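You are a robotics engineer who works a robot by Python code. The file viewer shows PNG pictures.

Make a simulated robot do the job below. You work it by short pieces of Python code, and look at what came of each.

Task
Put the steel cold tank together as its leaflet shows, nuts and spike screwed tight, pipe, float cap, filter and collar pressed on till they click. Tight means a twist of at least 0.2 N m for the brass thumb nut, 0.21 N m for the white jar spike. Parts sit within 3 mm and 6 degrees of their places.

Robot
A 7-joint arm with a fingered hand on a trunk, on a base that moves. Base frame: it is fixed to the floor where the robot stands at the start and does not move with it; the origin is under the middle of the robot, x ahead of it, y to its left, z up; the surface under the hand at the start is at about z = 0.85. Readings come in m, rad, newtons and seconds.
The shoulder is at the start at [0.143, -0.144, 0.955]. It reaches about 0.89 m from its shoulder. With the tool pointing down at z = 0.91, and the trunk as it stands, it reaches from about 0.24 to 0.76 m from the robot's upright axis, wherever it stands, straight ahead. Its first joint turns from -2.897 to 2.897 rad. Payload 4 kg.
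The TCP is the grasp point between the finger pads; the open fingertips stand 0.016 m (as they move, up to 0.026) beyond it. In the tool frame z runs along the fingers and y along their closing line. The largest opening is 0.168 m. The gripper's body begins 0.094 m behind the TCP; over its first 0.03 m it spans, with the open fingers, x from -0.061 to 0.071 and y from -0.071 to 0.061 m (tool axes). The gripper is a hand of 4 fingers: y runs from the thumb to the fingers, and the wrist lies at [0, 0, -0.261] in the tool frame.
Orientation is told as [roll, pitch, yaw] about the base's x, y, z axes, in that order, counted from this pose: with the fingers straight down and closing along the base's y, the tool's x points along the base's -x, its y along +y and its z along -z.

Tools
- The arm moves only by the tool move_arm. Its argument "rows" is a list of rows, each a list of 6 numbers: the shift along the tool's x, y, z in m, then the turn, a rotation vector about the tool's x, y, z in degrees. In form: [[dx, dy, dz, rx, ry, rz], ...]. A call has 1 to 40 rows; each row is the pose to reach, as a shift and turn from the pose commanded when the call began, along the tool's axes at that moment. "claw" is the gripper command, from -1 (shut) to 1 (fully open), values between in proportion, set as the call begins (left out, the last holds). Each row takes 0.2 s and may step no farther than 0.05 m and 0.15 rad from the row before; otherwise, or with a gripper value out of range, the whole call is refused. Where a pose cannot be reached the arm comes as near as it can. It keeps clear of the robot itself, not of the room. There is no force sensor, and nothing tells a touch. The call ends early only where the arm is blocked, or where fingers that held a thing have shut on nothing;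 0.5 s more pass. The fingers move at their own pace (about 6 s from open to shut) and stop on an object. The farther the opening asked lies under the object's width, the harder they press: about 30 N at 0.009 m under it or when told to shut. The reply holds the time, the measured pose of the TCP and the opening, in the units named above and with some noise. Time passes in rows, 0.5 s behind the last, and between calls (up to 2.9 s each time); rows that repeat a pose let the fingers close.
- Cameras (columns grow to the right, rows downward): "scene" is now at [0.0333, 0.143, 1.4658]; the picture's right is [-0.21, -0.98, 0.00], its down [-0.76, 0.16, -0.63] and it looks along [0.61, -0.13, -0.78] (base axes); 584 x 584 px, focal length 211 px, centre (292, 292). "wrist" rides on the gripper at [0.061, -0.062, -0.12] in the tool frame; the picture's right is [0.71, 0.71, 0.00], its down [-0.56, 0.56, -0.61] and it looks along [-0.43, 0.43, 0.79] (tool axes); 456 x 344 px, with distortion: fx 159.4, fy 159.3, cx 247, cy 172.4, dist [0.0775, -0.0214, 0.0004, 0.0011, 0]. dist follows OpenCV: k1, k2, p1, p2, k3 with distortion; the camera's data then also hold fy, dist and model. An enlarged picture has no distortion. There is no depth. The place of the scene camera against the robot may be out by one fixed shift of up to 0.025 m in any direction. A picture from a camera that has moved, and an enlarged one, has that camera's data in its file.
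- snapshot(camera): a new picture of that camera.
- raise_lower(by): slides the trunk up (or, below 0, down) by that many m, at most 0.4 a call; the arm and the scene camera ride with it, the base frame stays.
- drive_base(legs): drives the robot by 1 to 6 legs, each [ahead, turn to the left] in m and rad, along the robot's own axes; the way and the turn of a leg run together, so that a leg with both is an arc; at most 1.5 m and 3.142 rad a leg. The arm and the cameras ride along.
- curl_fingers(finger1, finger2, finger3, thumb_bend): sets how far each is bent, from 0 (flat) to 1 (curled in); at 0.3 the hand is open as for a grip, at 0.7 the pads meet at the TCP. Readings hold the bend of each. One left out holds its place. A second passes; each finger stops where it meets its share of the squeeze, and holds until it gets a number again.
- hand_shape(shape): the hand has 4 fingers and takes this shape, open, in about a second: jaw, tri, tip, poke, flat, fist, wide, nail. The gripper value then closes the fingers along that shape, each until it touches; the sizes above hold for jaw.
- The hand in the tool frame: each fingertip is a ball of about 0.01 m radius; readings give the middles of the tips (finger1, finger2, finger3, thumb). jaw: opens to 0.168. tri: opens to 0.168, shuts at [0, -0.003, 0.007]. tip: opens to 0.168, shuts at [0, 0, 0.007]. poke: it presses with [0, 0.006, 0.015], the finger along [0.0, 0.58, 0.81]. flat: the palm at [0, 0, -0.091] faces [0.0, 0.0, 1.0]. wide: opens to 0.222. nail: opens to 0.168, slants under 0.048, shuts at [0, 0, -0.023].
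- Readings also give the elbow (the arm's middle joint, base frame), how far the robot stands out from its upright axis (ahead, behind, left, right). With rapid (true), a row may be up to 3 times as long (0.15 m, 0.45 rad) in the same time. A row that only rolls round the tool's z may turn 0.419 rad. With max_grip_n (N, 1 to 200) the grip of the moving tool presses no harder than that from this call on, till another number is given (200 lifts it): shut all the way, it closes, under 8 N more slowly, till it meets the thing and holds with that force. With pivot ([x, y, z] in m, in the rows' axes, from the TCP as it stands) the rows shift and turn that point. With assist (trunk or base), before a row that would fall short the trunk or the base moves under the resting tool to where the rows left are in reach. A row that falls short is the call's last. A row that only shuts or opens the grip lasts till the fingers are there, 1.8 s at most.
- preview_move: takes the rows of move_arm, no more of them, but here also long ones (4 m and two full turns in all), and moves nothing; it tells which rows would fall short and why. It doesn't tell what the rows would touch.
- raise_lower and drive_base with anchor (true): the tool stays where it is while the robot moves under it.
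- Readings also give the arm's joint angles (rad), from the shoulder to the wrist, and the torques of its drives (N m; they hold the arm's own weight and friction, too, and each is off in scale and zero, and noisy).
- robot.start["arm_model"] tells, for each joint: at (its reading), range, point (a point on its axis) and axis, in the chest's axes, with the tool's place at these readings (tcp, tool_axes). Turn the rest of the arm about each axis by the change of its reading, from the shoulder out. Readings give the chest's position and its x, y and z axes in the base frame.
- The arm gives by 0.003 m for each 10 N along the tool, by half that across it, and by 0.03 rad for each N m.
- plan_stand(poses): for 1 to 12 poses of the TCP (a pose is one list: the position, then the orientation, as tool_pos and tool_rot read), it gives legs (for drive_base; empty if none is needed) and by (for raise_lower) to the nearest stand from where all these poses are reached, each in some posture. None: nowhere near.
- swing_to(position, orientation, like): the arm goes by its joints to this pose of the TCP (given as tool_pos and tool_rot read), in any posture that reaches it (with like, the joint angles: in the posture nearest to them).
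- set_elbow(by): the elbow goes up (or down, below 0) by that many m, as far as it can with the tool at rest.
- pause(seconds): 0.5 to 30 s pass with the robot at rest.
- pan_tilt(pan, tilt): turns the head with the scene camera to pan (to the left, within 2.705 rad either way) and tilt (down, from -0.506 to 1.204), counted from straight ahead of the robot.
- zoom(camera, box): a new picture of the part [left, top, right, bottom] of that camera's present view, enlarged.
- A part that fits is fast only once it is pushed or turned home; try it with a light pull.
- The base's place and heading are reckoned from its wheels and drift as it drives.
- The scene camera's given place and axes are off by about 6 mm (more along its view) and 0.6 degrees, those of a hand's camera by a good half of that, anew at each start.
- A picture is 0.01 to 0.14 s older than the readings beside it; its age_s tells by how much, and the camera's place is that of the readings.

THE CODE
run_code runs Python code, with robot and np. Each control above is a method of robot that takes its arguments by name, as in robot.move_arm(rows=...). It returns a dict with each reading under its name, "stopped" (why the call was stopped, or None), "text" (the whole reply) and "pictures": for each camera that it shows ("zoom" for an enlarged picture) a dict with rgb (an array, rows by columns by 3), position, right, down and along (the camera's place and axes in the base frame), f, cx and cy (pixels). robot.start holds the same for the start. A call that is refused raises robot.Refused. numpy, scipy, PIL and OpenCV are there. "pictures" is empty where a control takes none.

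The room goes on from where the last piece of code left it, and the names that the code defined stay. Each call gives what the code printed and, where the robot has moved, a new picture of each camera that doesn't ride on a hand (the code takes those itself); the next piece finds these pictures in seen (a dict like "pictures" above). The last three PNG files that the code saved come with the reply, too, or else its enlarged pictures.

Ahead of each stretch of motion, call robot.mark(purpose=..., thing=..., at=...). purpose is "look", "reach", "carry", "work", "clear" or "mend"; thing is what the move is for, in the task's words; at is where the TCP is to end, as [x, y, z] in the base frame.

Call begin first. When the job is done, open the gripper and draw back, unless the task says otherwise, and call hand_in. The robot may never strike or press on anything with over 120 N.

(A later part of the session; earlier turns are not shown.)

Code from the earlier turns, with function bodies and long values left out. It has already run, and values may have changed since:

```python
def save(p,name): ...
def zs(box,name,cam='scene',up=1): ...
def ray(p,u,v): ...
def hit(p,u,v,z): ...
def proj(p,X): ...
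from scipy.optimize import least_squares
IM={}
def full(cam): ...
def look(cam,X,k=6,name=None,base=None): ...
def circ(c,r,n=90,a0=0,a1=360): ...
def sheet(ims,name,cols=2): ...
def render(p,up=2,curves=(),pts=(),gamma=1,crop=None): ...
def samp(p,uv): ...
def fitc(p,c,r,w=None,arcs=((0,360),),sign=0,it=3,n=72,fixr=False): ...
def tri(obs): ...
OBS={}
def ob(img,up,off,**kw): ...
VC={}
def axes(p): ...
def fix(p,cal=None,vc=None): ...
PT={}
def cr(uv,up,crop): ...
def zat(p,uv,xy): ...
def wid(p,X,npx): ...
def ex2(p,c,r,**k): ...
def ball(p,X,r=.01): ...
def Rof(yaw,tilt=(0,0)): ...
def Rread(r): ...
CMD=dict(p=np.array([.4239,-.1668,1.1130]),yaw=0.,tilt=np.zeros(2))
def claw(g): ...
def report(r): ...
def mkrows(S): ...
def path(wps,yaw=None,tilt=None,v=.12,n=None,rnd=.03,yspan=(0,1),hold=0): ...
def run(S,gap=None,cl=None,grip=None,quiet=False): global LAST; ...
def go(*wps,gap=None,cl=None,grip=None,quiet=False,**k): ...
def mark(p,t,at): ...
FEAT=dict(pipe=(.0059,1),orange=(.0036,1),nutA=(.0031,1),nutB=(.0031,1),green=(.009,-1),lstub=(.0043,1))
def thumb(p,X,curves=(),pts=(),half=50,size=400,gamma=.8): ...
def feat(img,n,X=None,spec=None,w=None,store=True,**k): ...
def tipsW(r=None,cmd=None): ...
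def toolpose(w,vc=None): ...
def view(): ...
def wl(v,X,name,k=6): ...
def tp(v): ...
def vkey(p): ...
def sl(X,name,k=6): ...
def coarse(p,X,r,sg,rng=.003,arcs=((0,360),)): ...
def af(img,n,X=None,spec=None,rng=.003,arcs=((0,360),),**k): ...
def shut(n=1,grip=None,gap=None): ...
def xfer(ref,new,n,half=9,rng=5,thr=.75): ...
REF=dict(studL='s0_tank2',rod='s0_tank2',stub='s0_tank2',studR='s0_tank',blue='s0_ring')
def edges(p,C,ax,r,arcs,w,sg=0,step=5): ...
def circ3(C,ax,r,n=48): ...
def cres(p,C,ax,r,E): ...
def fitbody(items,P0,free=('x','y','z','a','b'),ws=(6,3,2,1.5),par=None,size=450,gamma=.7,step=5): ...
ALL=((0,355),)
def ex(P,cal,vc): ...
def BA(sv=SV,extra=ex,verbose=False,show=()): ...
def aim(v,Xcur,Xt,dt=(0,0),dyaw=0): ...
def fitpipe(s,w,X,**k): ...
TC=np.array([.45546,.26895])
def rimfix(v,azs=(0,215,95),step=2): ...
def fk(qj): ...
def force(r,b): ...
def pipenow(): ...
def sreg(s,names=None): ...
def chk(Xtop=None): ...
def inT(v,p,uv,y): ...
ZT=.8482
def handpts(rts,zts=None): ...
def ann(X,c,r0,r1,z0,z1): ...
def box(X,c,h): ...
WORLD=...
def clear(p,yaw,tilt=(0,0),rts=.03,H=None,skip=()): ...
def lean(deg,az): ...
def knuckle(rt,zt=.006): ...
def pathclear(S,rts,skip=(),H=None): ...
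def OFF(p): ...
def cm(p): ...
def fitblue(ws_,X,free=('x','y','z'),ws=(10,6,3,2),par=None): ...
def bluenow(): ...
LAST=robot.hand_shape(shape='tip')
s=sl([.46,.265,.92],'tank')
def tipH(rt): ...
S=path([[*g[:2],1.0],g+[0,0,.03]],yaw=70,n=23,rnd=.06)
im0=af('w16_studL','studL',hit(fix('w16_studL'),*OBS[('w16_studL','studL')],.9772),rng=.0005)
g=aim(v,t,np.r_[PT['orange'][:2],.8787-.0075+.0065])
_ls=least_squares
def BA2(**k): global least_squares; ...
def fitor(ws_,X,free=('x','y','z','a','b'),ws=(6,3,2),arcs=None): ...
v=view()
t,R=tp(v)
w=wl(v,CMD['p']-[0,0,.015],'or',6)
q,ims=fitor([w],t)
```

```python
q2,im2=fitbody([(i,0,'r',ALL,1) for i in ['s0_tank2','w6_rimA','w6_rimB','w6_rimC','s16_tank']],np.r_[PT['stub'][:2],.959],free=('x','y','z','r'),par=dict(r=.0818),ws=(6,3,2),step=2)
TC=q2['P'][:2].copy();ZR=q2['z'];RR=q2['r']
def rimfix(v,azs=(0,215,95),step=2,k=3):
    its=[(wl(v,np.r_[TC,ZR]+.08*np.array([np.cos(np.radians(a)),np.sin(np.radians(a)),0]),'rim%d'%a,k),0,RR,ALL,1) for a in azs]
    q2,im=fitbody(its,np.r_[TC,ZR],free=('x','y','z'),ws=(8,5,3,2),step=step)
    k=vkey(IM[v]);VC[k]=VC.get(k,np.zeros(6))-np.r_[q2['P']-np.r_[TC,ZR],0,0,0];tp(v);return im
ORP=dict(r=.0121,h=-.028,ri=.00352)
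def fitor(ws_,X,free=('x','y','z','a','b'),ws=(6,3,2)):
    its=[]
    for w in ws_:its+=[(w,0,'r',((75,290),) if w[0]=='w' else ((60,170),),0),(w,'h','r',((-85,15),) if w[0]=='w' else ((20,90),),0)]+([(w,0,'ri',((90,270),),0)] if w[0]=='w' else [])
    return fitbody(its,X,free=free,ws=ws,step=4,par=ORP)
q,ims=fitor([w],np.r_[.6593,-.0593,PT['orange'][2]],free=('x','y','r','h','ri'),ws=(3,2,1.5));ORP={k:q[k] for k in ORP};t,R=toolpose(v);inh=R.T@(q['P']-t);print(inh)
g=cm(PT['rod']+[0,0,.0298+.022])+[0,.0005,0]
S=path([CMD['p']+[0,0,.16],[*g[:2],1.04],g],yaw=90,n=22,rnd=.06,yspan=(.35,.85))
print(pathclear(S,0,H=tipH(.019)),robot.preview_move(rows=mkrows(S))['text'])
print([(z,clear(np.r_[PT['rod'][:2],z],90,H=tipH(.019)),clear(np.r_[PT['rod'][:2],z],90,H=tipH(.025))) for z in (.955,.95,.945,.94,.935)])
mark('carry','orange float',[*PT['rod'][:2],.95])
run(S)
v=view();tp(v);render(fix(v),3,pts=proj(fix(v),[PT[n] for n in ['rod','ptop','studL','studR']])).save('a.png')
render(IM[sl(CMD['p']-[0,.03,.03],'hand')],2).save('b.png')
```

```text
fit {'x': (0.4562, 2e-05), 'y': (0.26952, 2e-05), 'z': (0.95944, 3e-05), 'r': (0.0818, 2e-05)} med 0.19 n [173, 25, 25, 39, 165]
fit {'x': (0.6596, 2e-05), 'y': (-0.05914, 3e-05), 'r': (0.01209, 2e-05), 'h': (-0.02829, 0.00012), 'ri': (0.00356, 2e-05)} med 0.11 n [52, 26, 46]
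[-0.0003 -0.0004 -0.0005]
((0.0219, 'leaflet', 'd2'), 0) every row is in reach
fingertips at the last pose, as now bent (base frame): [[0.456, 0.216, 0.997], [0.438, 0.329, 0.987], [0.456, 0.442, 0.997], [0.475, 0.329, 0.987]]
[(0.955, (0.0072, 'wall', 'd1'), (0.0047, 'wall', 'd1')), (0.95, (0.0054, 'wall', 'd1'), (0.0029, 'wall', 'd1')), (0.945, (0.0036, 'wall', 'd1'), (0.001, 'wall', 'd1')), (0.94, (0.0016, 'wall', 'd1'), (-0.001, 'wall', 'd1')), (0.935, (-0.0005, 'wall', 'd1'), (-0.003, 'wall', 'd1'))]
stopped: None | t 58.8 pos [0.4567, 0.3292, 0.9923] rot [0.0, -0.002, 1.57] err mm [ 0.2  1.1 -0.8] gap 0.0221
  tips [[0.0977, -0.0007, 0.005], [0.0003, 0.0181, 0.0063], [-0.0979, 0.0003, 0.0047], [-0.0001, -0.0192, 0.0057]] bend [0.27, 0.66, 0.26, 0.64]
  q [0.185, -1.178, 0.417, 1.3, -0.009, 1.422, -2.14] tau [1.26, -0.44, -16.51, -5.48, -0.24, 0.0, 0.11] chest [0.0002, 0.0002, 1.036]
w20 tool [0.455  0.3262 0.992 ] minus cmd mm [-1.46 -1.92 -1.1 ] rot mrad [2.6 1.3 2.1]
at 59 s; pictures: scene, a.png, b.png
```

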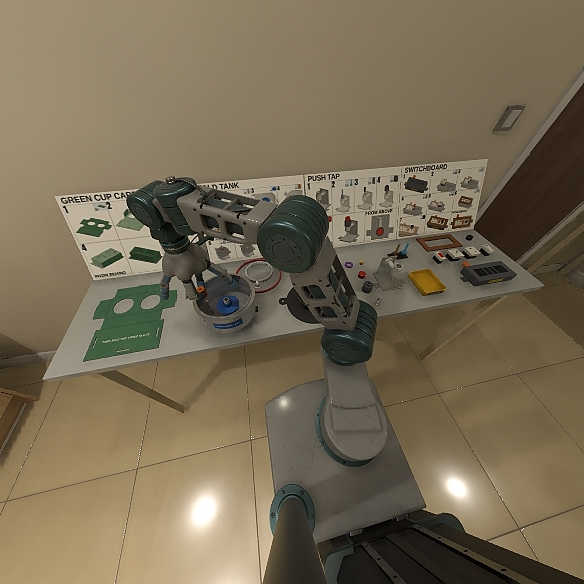

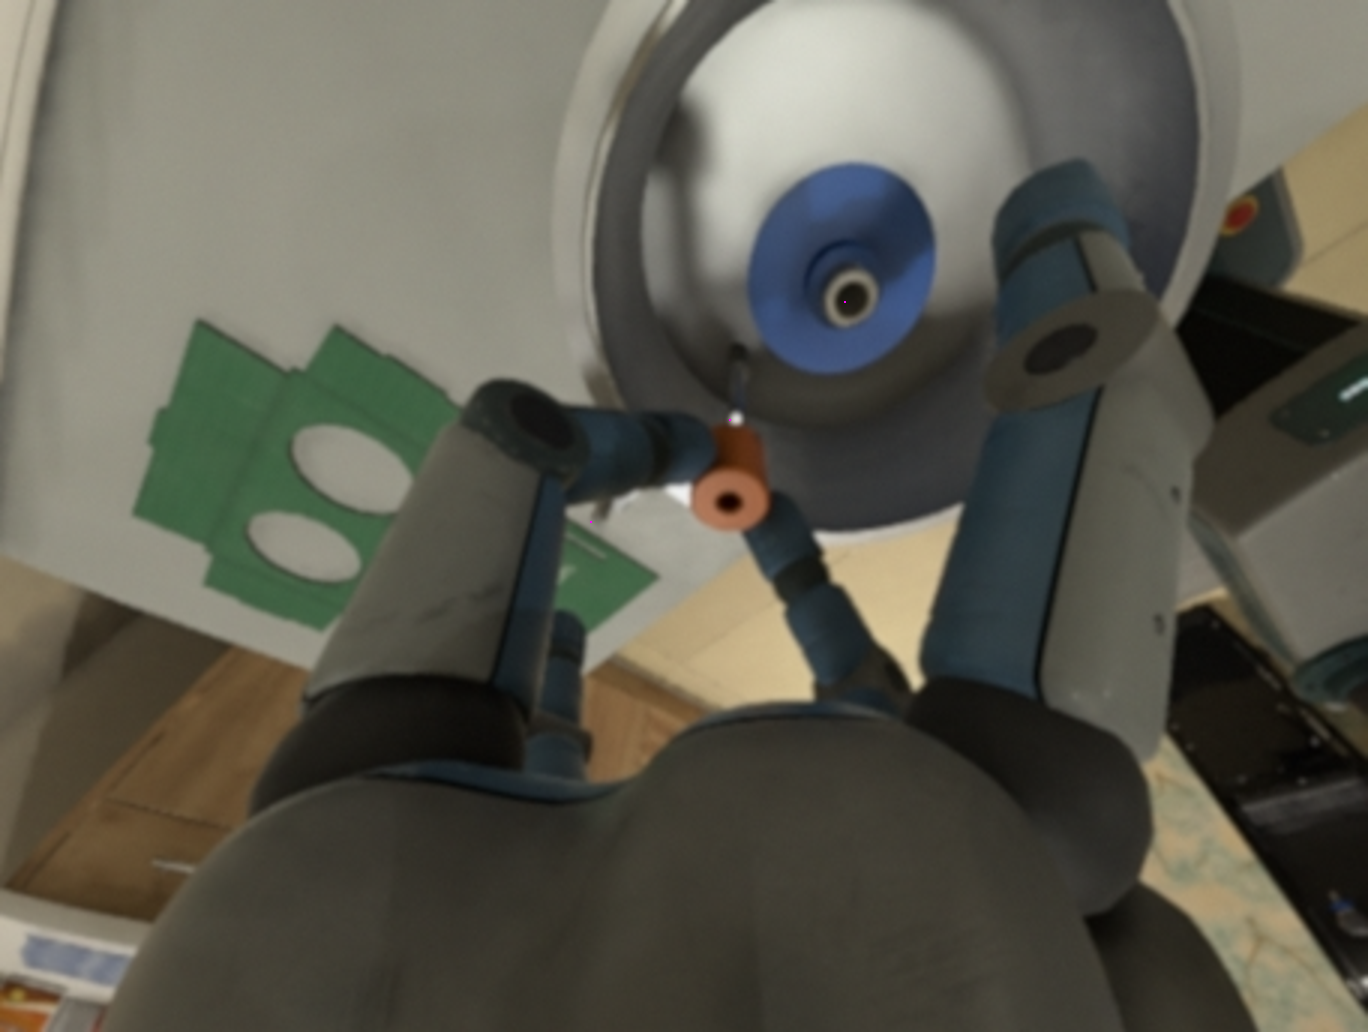

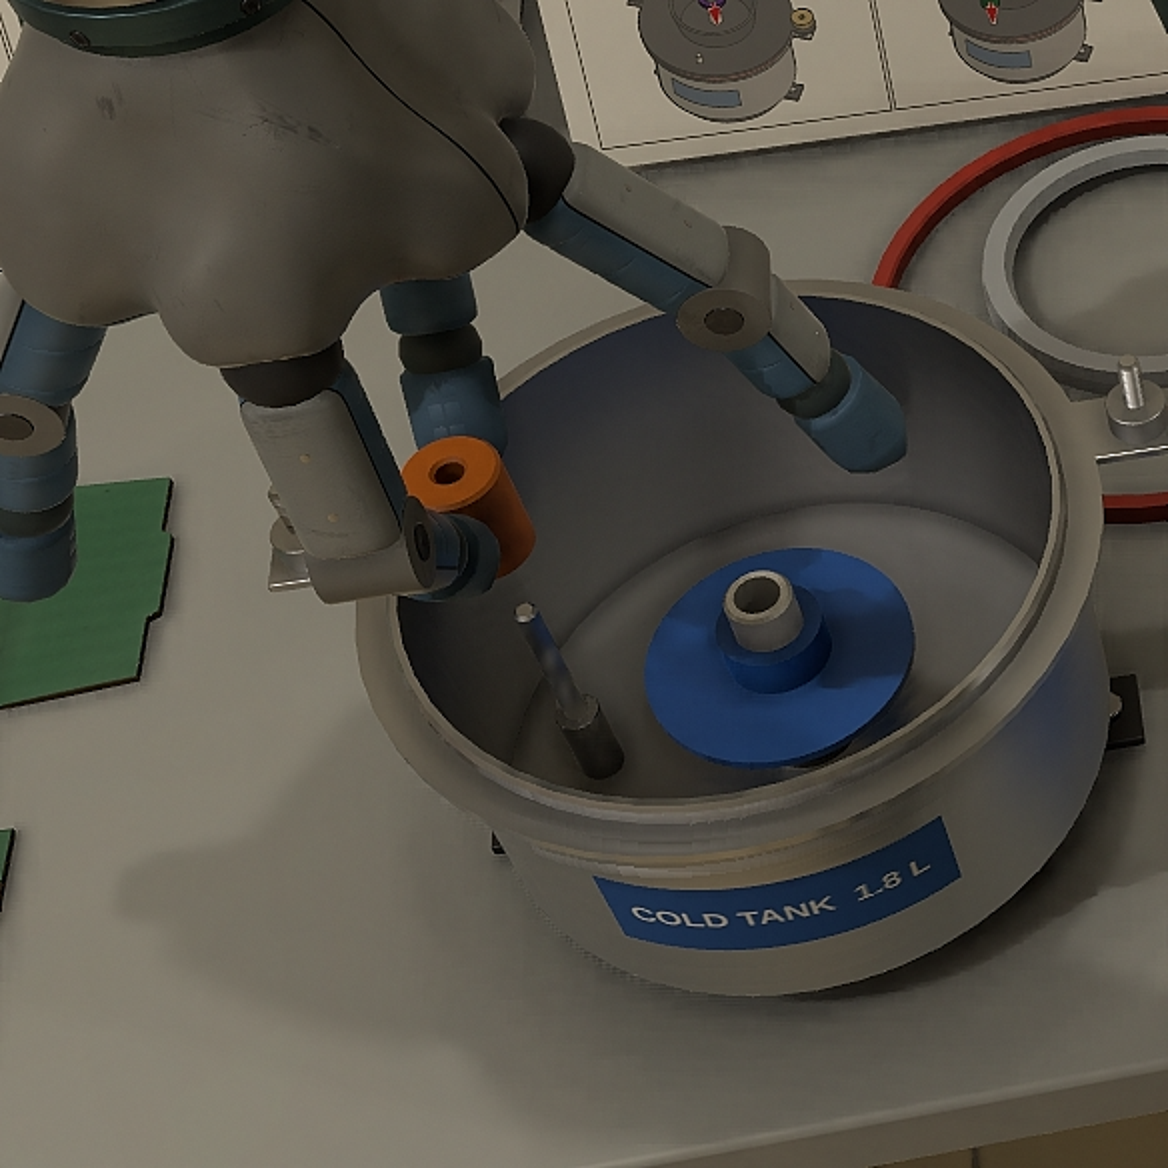

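```python
s='s20_hand';w=wl(v,CMD['p']-[0,0,.025],'or',6)
ims=[af(w,'rod',spec=(.0021,-1)),af(wl(v,PT['ptop'],'ptop'),'ptop'),af(s,'ptop')]
for n in ['rod','studR']:xfer(REF[n],s,n)
sreg(s);sreg(v);t,R=tp(v)
PT['h20']=t+R@inh;ims+=[af(w,'h20',spec=(.00356,0),arcs=((45,225),),fixr=True,rng=.001),af(s,'h20',spec=(.0121,0),arcs=((-90,60),),fixr=True,rng=.001)]
sheet(ims,'b.png',5)
BA2(show=['rod','ptop','h20']);t,R=tp(v);print(R.T@(PT['h20']-t))
q,ims=fitor([w,s],PT['h20'],ws=(3,2,1.5));sheet(ims,'a.png');foot=q['P']-.029*q['ax'];print(R.T@(q['P']-t),foot-PT['rod'])
```

```text
coarse [-1.  -2.1] w20_or rod shift mm [0.07 0.06] r 2.07 e 0.08
  coarse [-1.  -1.9] w20_ptop ptop shift mm [-0.    0.08] r 6.09 e 0.04
  coarse [-0.5 -0.5] s20_hand ptop shift mm [0.15 0.36] r 6.1 e 0.09
xfer rod [0.59 0.89] 0.94
xfer studR [0.59 0.94] 0.85
w20 tool [0.4562 0.328  0.9926] minus cmd mm [-0.31 -0.13 -0.55] rot mrad [3.4 0.9 2.2]
  coarse [ 0.1 -0.1] w20_or h20 shift mm [-0.06  0.03] r 3.56 e 0.04
  coarse [ 0.9 -0. ] s20_hand h20 shift mm [ 0.35 -0.12] r 12.1 e 0.18
BA med 0.14 bad [] wrist cal [ 4.1   0.29  2.41  0.09 -1.55  2.43]
  rod [0.4558 0.326  0.9396]
  ptop [0.4559 0.269  0.931 ]
  h20 [0.4569 0.3272 0.9939]
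w20 tool [0.4559 0.3275 0.9924] minus cmd mm [-0.61 -0.62 -0.7 ] rot mrad [3.1 1.1 2. ]
[ 0.0003 -0.001  -0.0014]
fit {'x': (0.45689, 5e-05), 'y': (0.32719, 5e-05), 'z': (0.99373, 8e-05), 'a': (0.01274, 0.00359), 'b': (-0.01578, 0.00184)} med 0.22 n [49, 25, 46, 27, 18]
[ 0.0003 -0.001  -0.0013] [0.0007 0.0017 0.0251]
at 59 s; pictures: b.png, a.png
```

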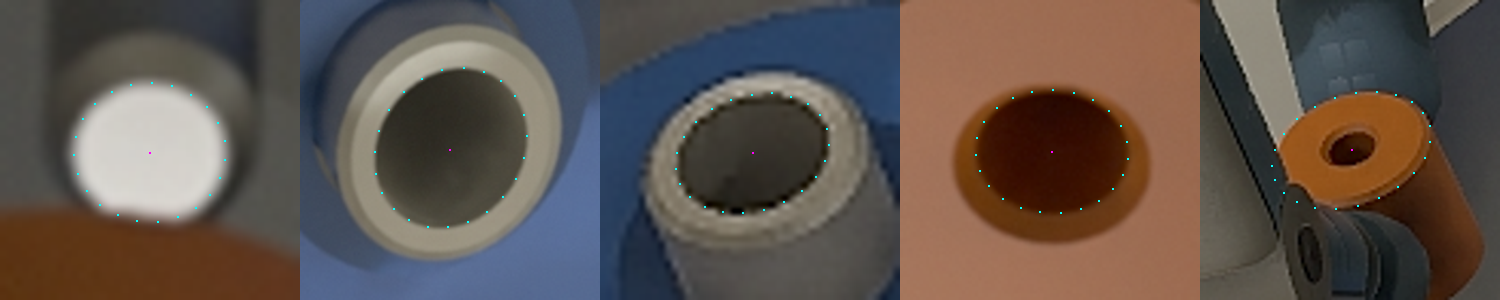

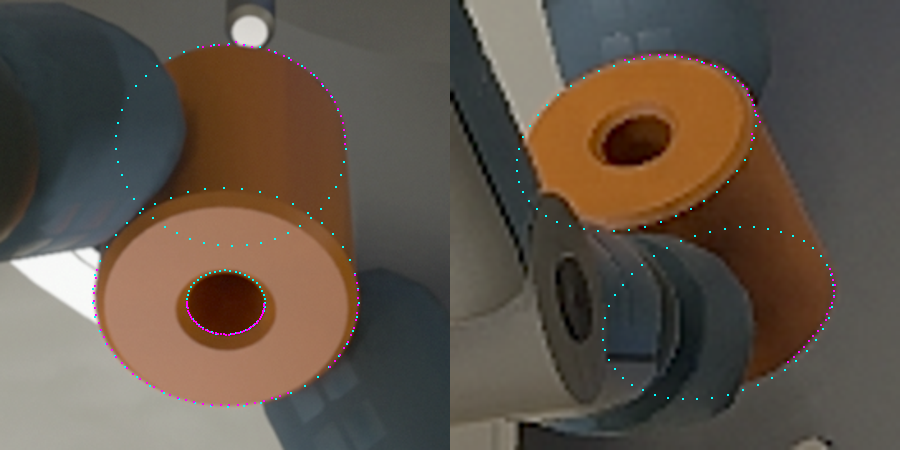

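```python
TC=PT['ptop'][:2]+[.0001,0]
dt=np.array([q['b'],-q['a']])*.6
g=aim(v,foot,PT['rod']-[0,0,.018],dt);print(g);B0=LAST
go(g+[0,0,.03],g,tilt=dt,n=9,yspan=(0,.35),rnd=.006);force(LAST,B0)
v=view();af(wl(v,PT['ptop'],'ptop'),'ptop');sreg(v);t,R=tp(v);w=wl(v,CMD['p']-[0,0,.025],'or',5)
q,ims=fitor([w],t+R@[.0003,-.001,-.0013]);print(R.T@(q['P']-t),q['P']-.029*q['ax']-PT['rod'])
sheet([render(IM[w],1.6,gamma=.7),render(IM[sl(CMD['p']-[0,0,.02],'hand')],2.5,crop=(180,180,404,404),gamma=.8)],'a.png')
```

```text
[0.4555 0.3267 0.95  ]
stopped: None | t 61.1 pos [0.4549, 0.3277, 0.9502] rot [-0.007, 0.01, 1.57] err mm [-0.6  1.   0.2] gap 0.0221
  tips [[0.0977, -0.0007, 0.005], [0.0003, 0.0181, 0.0063], [-0.0979, 0.0003, 0.0047], [-0.0001, -0.0192, 0.0057]] bend [0.27, 0.66, 0.26, 0.64]
  q [0.22, -1.234, 0.456, 1.395, 0.037, 1.295, -2.162] tau [0.85, -0.41, -16.3, -5.38, -0.16, 0.0, 0.08] chest [0.0001, 0.0001, 1.036]
  force by the hand N [ 0.2 -0.1 -0.4] twist -0.03
  coarse [ 0.4 -1. ] w21_ptop ptop shift mm [-0.02  0.07] r 6.1 e 0.05
w21 tool [0.4548 0.3262 0.9492] minus cmd mm [-0.69 -0.53 -0.86] rot mrad [2.8 1.2 0.6]
fit {'x': (0.45545, 0.00012), 'y': (0.3263, 0.00013), 'z': (0.94974, 0.00022), 'a': (0.00131, 0.00267), 'b': (0.00035, 0.00271)} med 0.14 n [49, 26, 46]
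[-0.0001 -0.0006 -0.0006] [-0.0004  0.0003 -0.0189]
at 61 s; pictures: scene, a.png
```

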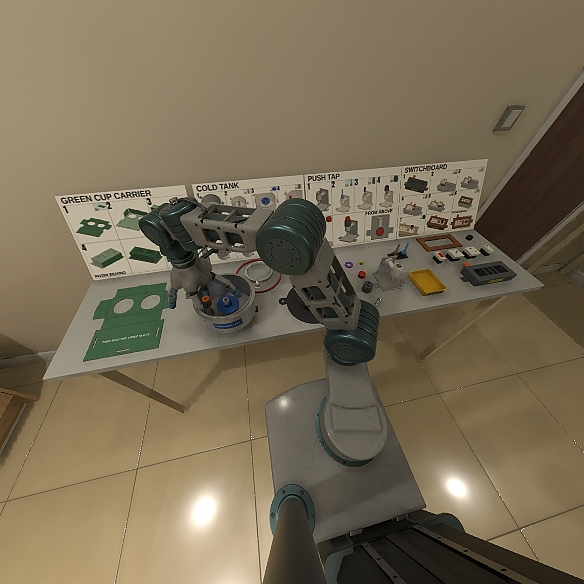

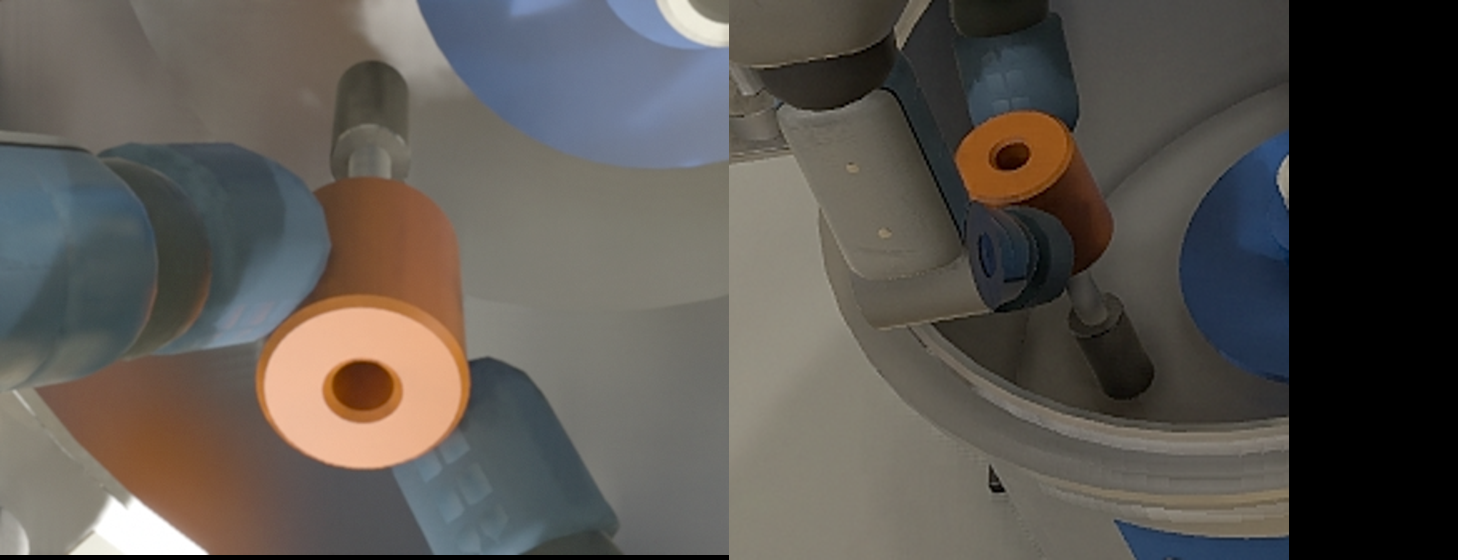

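```python
mark('clear','orange float',CMD['p']+[0,0,.07])
shut(gap=.031)
v=view();w=wl(v,CMD['p']-[0,0,.03],'or',5)
sheet([render(IM[w],1.6,gamma=.7),render(IM[sl(CMD['p']-[0,0,.02],'hand')],2.5,crop=(180,180,404,404),gamma=.8)],'a.png')
s=sl([.6,-.33,.87],'tap');p=fix(s)
cv=[np.array([[x,y,ZT] for y in np.linspace(-.5,-.15,120)]) for x in (.5,.55,.6,.65,.7)]+[np.array([[x,y,ZT] for x in np.linspace(.45,.72,90)]) for y in (-.2,-.25,-.3,-.35,-.4,-.45)]
render(p,2,curves=cv).save('b.png')
p=fix('w0');render(p,4,curves=cv,crop=(0,0,260,200)).save('c.png')
```

```text
stopped: None | t 62.5 pos [0.4549, 0.3278, 0.95] rot [-0.007, 0.01, 1.57] err mm [-0.6  1.1 -0. ] gap 0.0306
  tips [[0.121, 0.0, -0.0094], [-0.0001, 0.024, 0.0071], [-0.1217, -0.0002, -0.0098], [-0.0004, -0.0245, 0.007]] bend [0.07, 0.63, 0.08, 0.63]
  q [0.22, -1.234, 0.456, 1.395, 0.037, 1.293, -2.162] tau [0.78, -0.34, -16.43, -5.59, -0.15, 0.06, 0.06] chest [0.0001, 0.0001, 1.036]
at 62 s; pictures: scene, a.png, b.png, c.png
```

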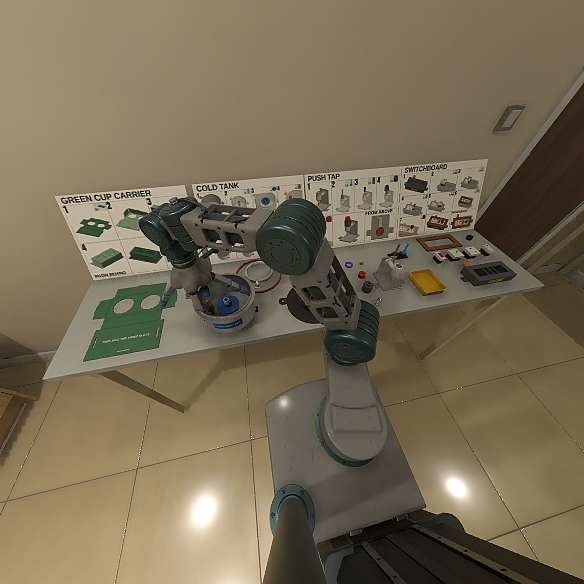

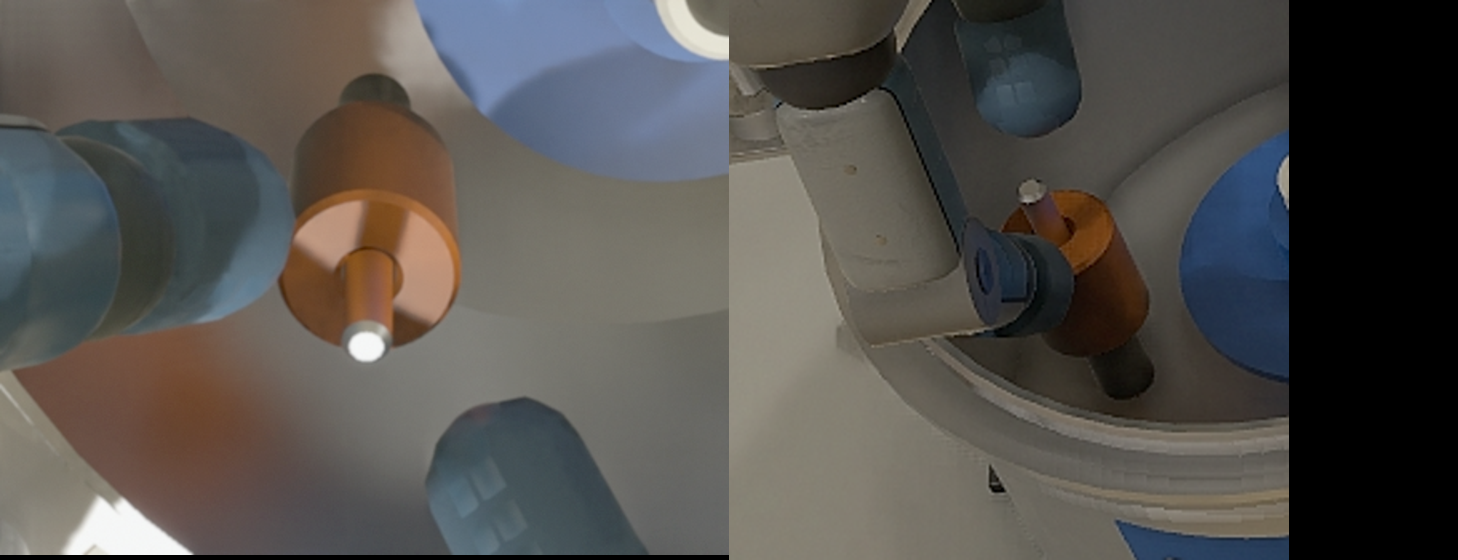

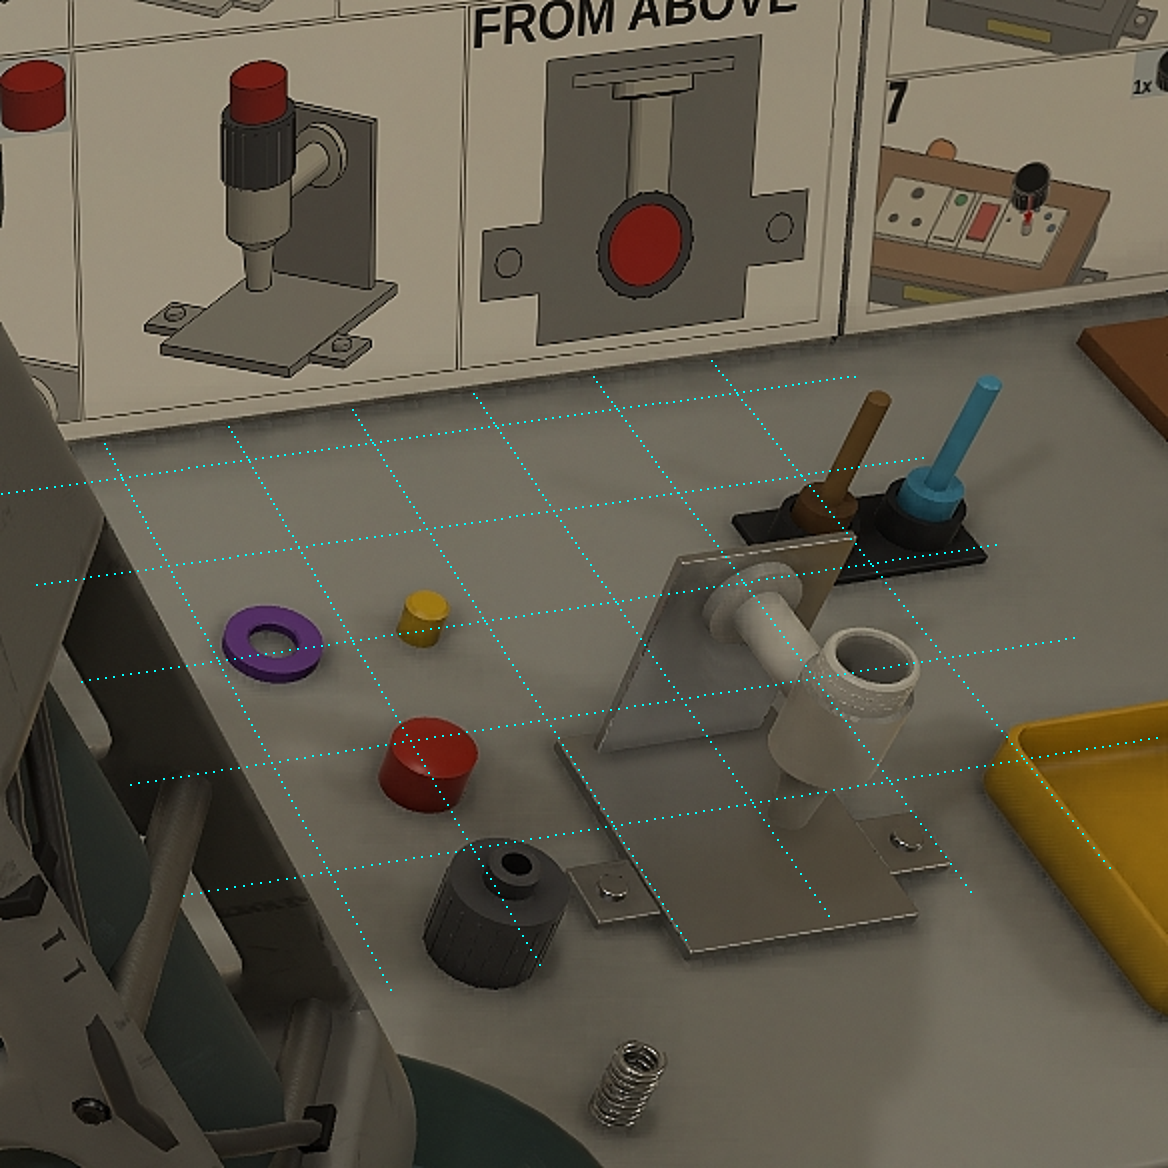

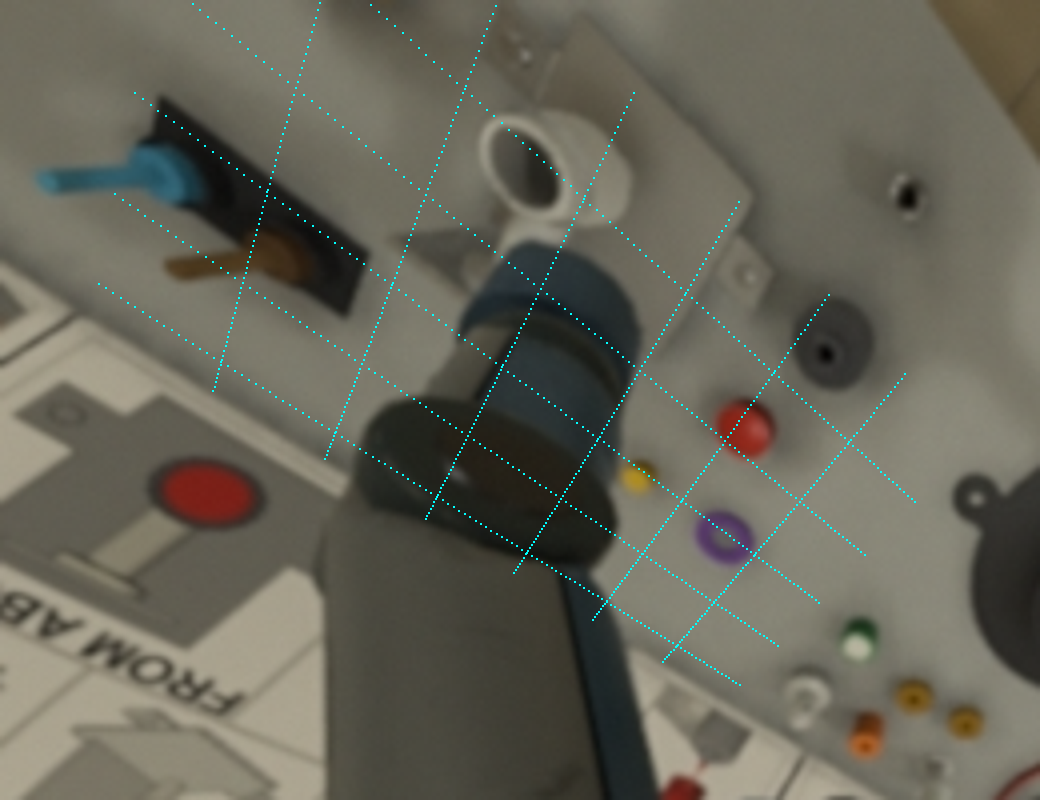

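```python
WORLD['tap']=lambda X:np.minimum(box(X,[.53,-.343,.895],[.004,.034,.048]),ann(X,[.465,-.34],0,.02,ZT,.95))
WORLD['misc']=lambda X:np.min([ann(X,[.537,-.247],0,.015,ZT,.867),ann(X,[.472,-.245],0,.019,ZT,.892),ann(X,[.617,-.436],0,.014,ZT,.92),box(X,[.617,-.455,.85],[.02,.045,.004])],0)
WORLD['green']=lambda X:ann(X,PT['green'],0,.012,ZT,.871)
WORLD['spike']=lambda X:np.minimum(ann(X,[.652,-.117],0,.016,ZT,.868),ann(X,[.652,-.117],0,.008,ZT,.905))
for yaw in (-45,-55,-65,-75,-90):print(yaw,clear(np.r_[PT['yellow'][:2],.867],yaw,H=handpts([.124,.024,.124,.024],[-.012,.0065,-.012,.0065])),clear(np.r_[PT['yellow'][:2],.867],yaw,rts=[.098,.015,.098,.015]))
g=cm(np.r_[PT['yellow'][:2],.867])
S=path([CMD['p']+[0,0,.085],[*g[:2],1.03],g+[0,0,.03]],yaw=-75,tilt=(0,0),n=34,rnd=.05,yspan=(.13,.87))
print(len(S),pathclear(S,0,H=tipH(.024)),robot.preview_move(rows=mkrows(S))['text'])
```

```text
-45 (0.0073, 'tap', 'k3') (0.0118, 'tap', 'k3')
-55 (0.0038, 'tap', 'k3') (0.0096, 'tap', 'k3')
-65 (0.0028, 'tap', 'p3') (0.009, 'tap', 'p3')
-75 (0.0064, 'tap', 'k3') (0.0099, 'tap', 'k3')
-90 (0.0126, 'green', 'd0') (0.019, 'misc', 'd3')
35 ((0.0031, 'wall', 'd1'), 0) every row is in reach
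fingertips at the last pose, as now bent (base frame): [[0.568, -0.156, 0.908], [0.622, -0.267, 0.891], [0.63, -0.39, 0.908], [0.575, -0.28, 0.891]]
at 62 s; pictures: scene
```

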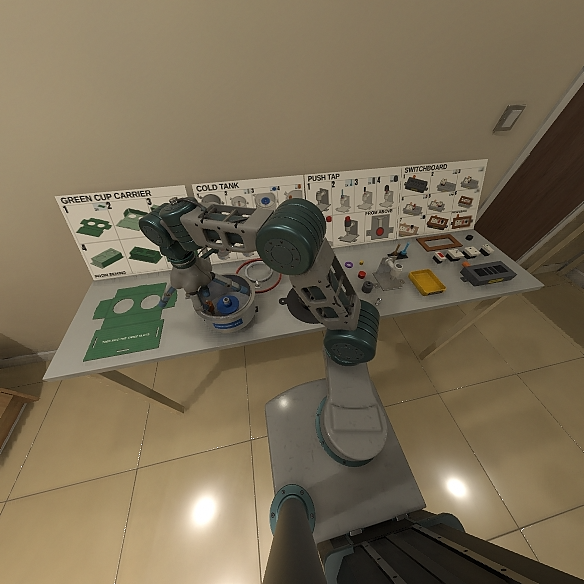

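```python
S=path([CMD['p']+[0,0,.085],[*g[:2],1.03],g+[0,0,.03]],yaw=-88,tilt=(0,0),n=34,rnd=.05,yspan=(.13,.9))
print(len(S),pathclear(S,0,H=tipH(.024)),min(clear(s[:3],s[3],H=tipH(.024)) for s in S[2:]))
mark('reach','yellow float cap',g)
run(S)
v=view();tp(v);render(fix(v),3,pts=proj(fix(v),[PT[n] for n in ['yellow','purple','green']])).save('a.png')
w=wl(v,PT['yellow'],'yel');s=sl(PT['yellow'],'yel')
sheet([render(IM[w],2,gamma=.8),thumb(fix('s22_tap'),PT['yellow'],half=25,size=690)],'b.png')
```

```text
36 ((0.0031, 'wall', 'd1'), 0) (0.0118, 'wall', 'd1')
stopped: None | t 70.1 pos [0.5995, -0.273, 0.8983] rot [0.0, -0.002, -1.534] err mm [-0.2  1.3 -0.4] gap 0.0317
  tips [[0.124, 0.0008, -0.0125], [0.0005, 0.0252, 0.0061], [-0.1243, 0.0008, -0.0128], [-0.0004, -0.0245, 0.007]] bend [0.05, 0.63, 0.05, 0.63]
  q [0.897, -0.578, 0.604, 1.342, 0.0, 1.194, -0.354] tau [1.29, -0.37, -18.2, -5.33, -0.24, 0.04, 0.07] chest [0.0001, 0.0, 1.0357]
w23 tool [ 0.5999 -0.2745  0.8976] minus cmd mm [ 0.26 -0.17 -1.12] rot mrad [-0.1 -1.2  1.7]
at 70 s; pictures: scene, a.png, b.png
```

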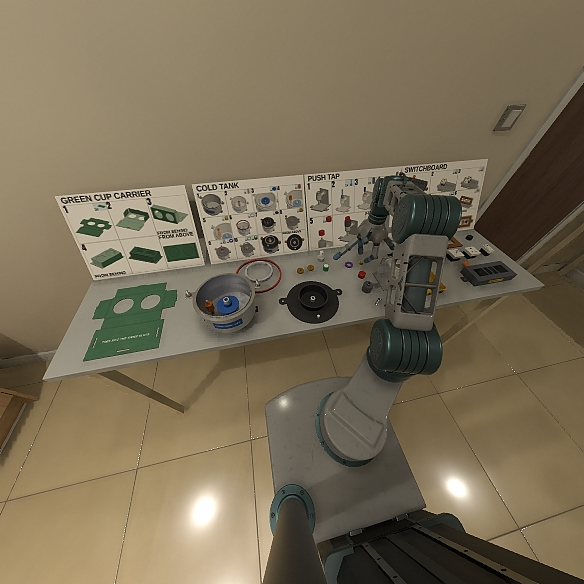

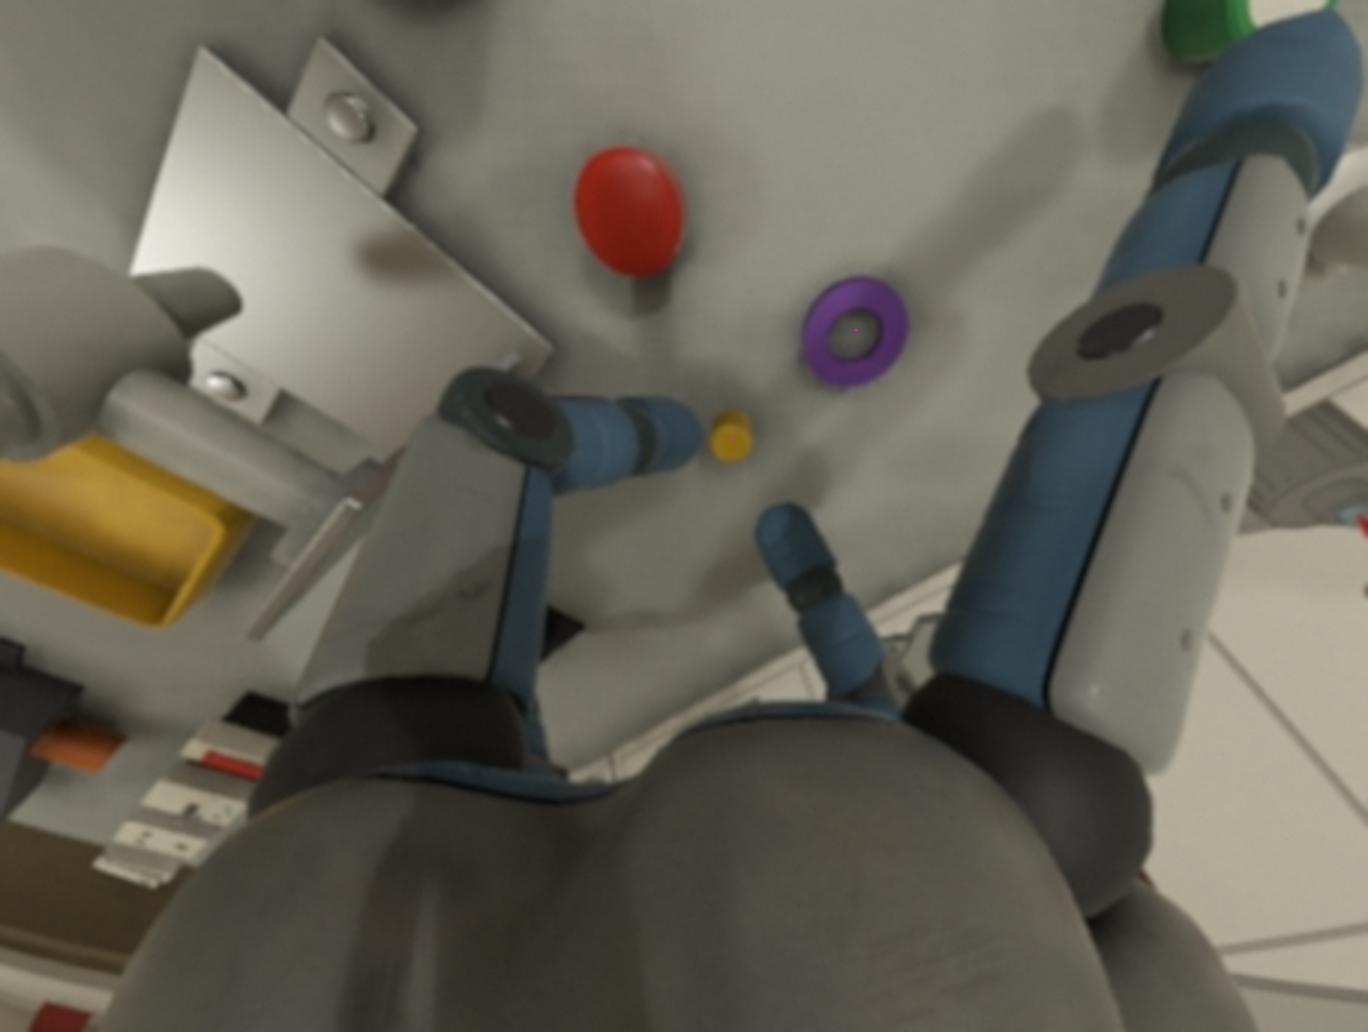

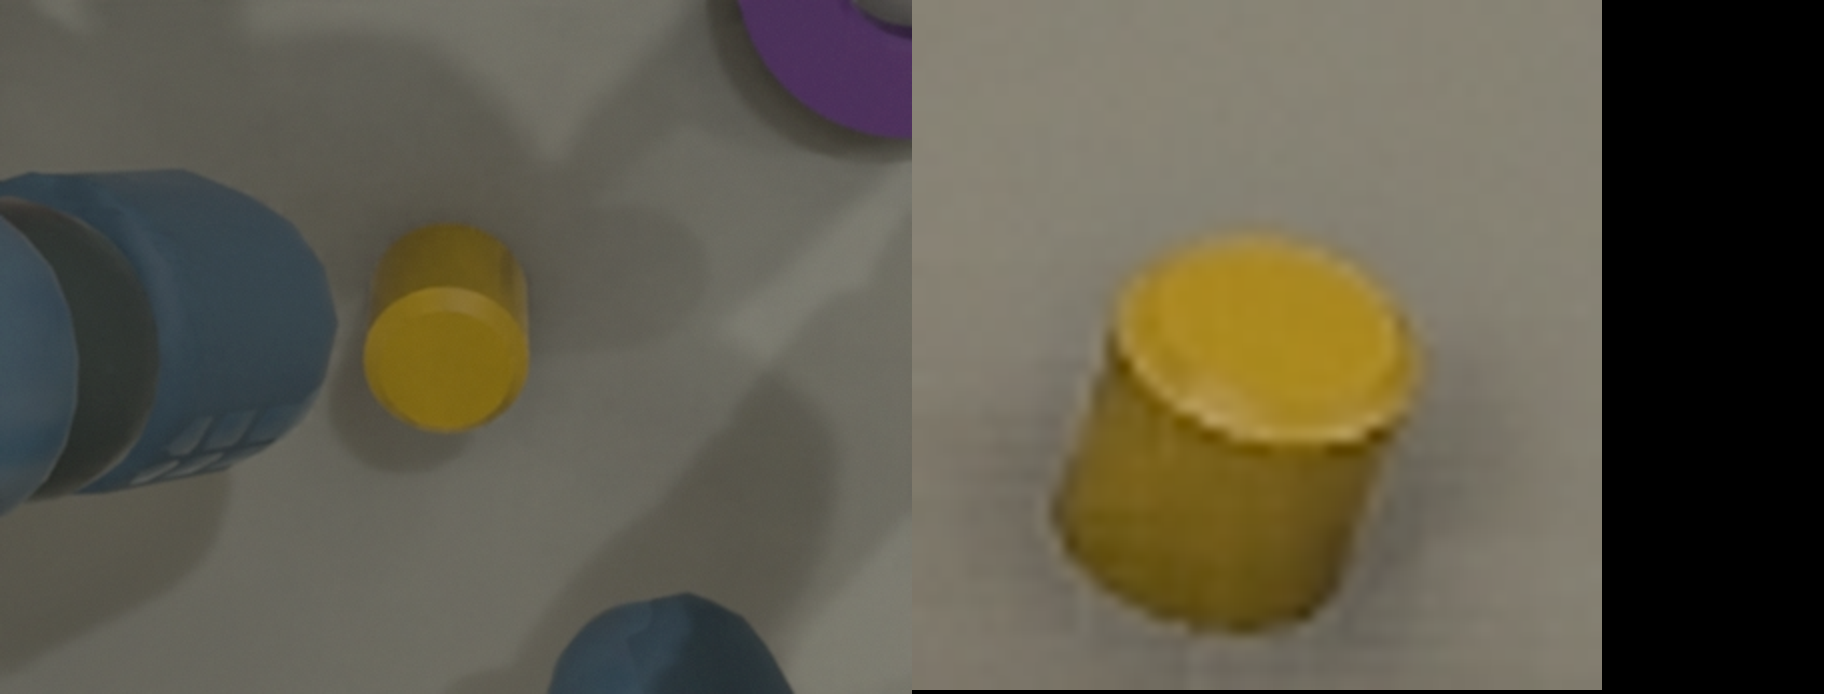

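```python
wp=wl(v,PT['purple'],'pur')
ims=[]
for i in ['w0_yel','s0_yel',w]:
    q,im=fitbody([(i,0,.006,((120,240),),0),(i,-.001,.007,((70,110),(250,290)),0),(i,'h',.007,((-80,80),),0)],PT['yellow']+[0,0,.0005],free=('x','y','h'),par=dict(h=-.013),ws=(6,3,2,1.5),size=300);ims+=im;OBS[(i,'yellow')]=proj(fix(i),q['P'])[0]
for i in ['w0_yel','s0_small',wp]:
    q,im=fitbody([(i,0,'r',((95,265),),0),(i,0,'ri',((-70,70),),0),(i,'h','ri',((130,230),),-1)],PT['purple'],free=('x','y','r','ri','h'),par=dict(r=.016,ri=.008,h=-.004),ws=(6,3,2,1.5),size=300);ims+=im;OBS[(i,'purple')]=proj(fix(i),q['P'])[0]
sheet(ims,'a.png',3)
BA2(show=['yellow','purple','rod','ptop','green']);t,R=tp(v)
```

```text
fit {'x': (0.60034, 0.0001), 'y': (-0.27388, 0.00011), 'h': (-0.01603, 0.0002)} med 0.33 n [25, 9, 31]
fit {'x': (0.6002, 0.0001), 'y': (-0.27485, 0.0001), 'h': (-0.01496, 0.00014)} med 0.17 n [25, 18, 33]
fit {'x': (0.59899, 7e-05), 'y': (-0.2748, 8e-05), 'h': (-0.01225, 0.0002)} med 0.4 n [4, 3, 30]
fit {'x': (0.60183, 0.00013), 'y': (-0.21959, 5e-05), 'r': (0.01703, 0.0001), 'ri': (0.00883, 0.00015), 'h': (-0.0046, 0.00046)} med 0.12 n [35, 28, 21]
fit {'x': (0.60196, 0.00024), 'y': (-0.22008, 0.00015), 'r': (0.017, 0.00018), 'ri': (0.00911, 0.00023), 'h': (-0.00473, 0.00046)} med 0.13 n [35, 29, 21]
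fit {'x': (0.60109, 0.00016), 'y': (-0.22047, 6e-05), 'r': (0.01648, 0.00013), 'ri': (0.0078, 0.00014), 'h': (-0.00224, 0.00075)} med 0.42 n [7, 19, 10]
BA med 0.14 bad [] wrist cal [ 4.11  0.21  2.3  -0.15 -1.45  2.97]
  yellow [ 0.5988 -0.2738  0.8634]
  purple [ 0.6013 -0.2199  0.8538]
  rod [0.4558 0.3258 0.9397]
  ptop [0.456  0.2688 0.9311]
  green [ 0.5964 -0.1163  0.8714]
w23 tool [ 0.6002 -0.274   0.8981] minus cmd mm [ 0.49  0.32 -0.64] rot mrad [-0.  -1.3  1.9]
at 70 s; pictures: a.png
```

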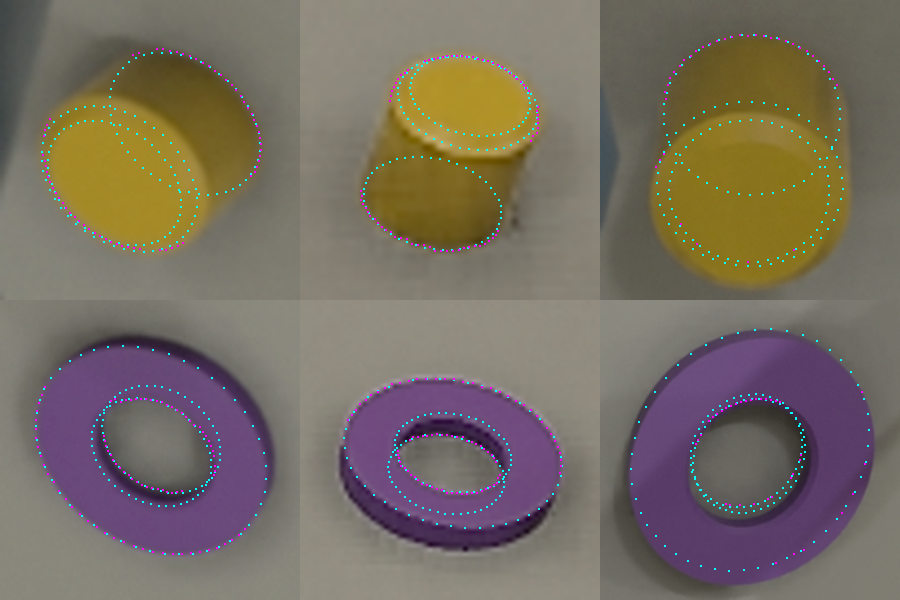

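```python
ims=[]
X0={w:hit(fix(w),447/2,371/2,.8634),'w0_yel':hit(fix('w0_yel'),(1170-912)/2,224/2,.8634),'s0_yel':hit(fix('s0_yel'),(1384.5-876)/1.5,408.5/1.5,.8634)}
for i in X0:
    q,im=fitbody([(i,0,.0063,((150,210),),0),(i,-.0012,'r',((80,120),(240,280)),0),(i,'h','r',((-80,80),),0)],X0[i],free=('x','y','h','r'),par=dict(h=-.015,r=.0075),ws=(6,3,2,1.5) if i==w else (2,1.5),size=300);ims+=im;OBS[(i,'yellow')]=proj(fix(i),q['P'])[0]
for i in [wp]:
    q,im=fitbody([(i,0,.017,((95,265),),0),(i,-.0046,.017,((-80,80),),0),(i,0,.009,((-70,70),),0)],PT['purple'],free=('x','y'),ws=(12,8,3,2,1.5),size=300);ims+=im;OBS[(i,'purple')]=proj(fix(i),q['P'])[0]
BA2(show=['yellow','purple','rod','ptop','green']);t,R=tp(v)
its=[]
for i in X0:its+=[(i,0,.0063,((150,210),),0),(i,-.0012,'r',((80,120),(240,280)),0),(i,'h','r',((-80,80),),0)]
YE,im=fitbody(its,PT['yellow'],free=('x','y','z','h','r'),par=dict(h=-.015,r=.0075),ws=(2,1.5),size=300)
sheet(ims+im,'a.png',4)
```

```text
fit {'x': (0.60019, 4e-05), 'y': (-0.27512, 4e-05), 'h': (-0.01507, 0.00017), 'r': (0.00745, 4e-05)} med 0.19 n [11, 18, 33]
fit {'x': (0.59796, 0.00022), 'y': (-0.27374, 6e-05), 'h': (-0.01658, 0.00155), 'r': (0.0075, 6e-05)} med 0.13 n [12, 18, 3]
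fit {'x': (0.59832, 9e-05), 'y': (-0.27361, 9e-05), 'h': (-0.01417, 0.00018), 'r': (0.00737, 9e-05)} med 0.08 n [13, 18, 33]
fit {'x': (0.60292, 3e-05), 'y': (-0.2206, 3e-05)} med 0.4 n [35, 21, 11]
BA med 0.14 bad [] wrist cal [ 4.05  0.24  2.27  0.56 -1.7   2.25]
  yellow [ 0.5988 -0.2741  0.8634]
  purple [ 0.6013 -0.22    0.8545]
  rod [0.4559 0.3257 0.9396]
  ptop [0.456  0.2688 0.931 ]
  green [ 0.5967 -0.1165  0.8716]
w23 tool [ 0.5995 -0.2735  0.8968] minus cmd mm [-0.18  0.83 -1.85] rot mrad [ 0.4 -1.   1.6]
fit {'x': (0.59851, 7e-05), 'y': (-0.27381, 6e-05), 'z': (0.86394, 0.00013), 'h': (-0.01438, 0.00014), 'r': (0.0074, 3e-05)} med 0.27 n [12, 18, 33, 13, 18, 30, 13, 18, 33]
at 70 s; pictures: a.png
```

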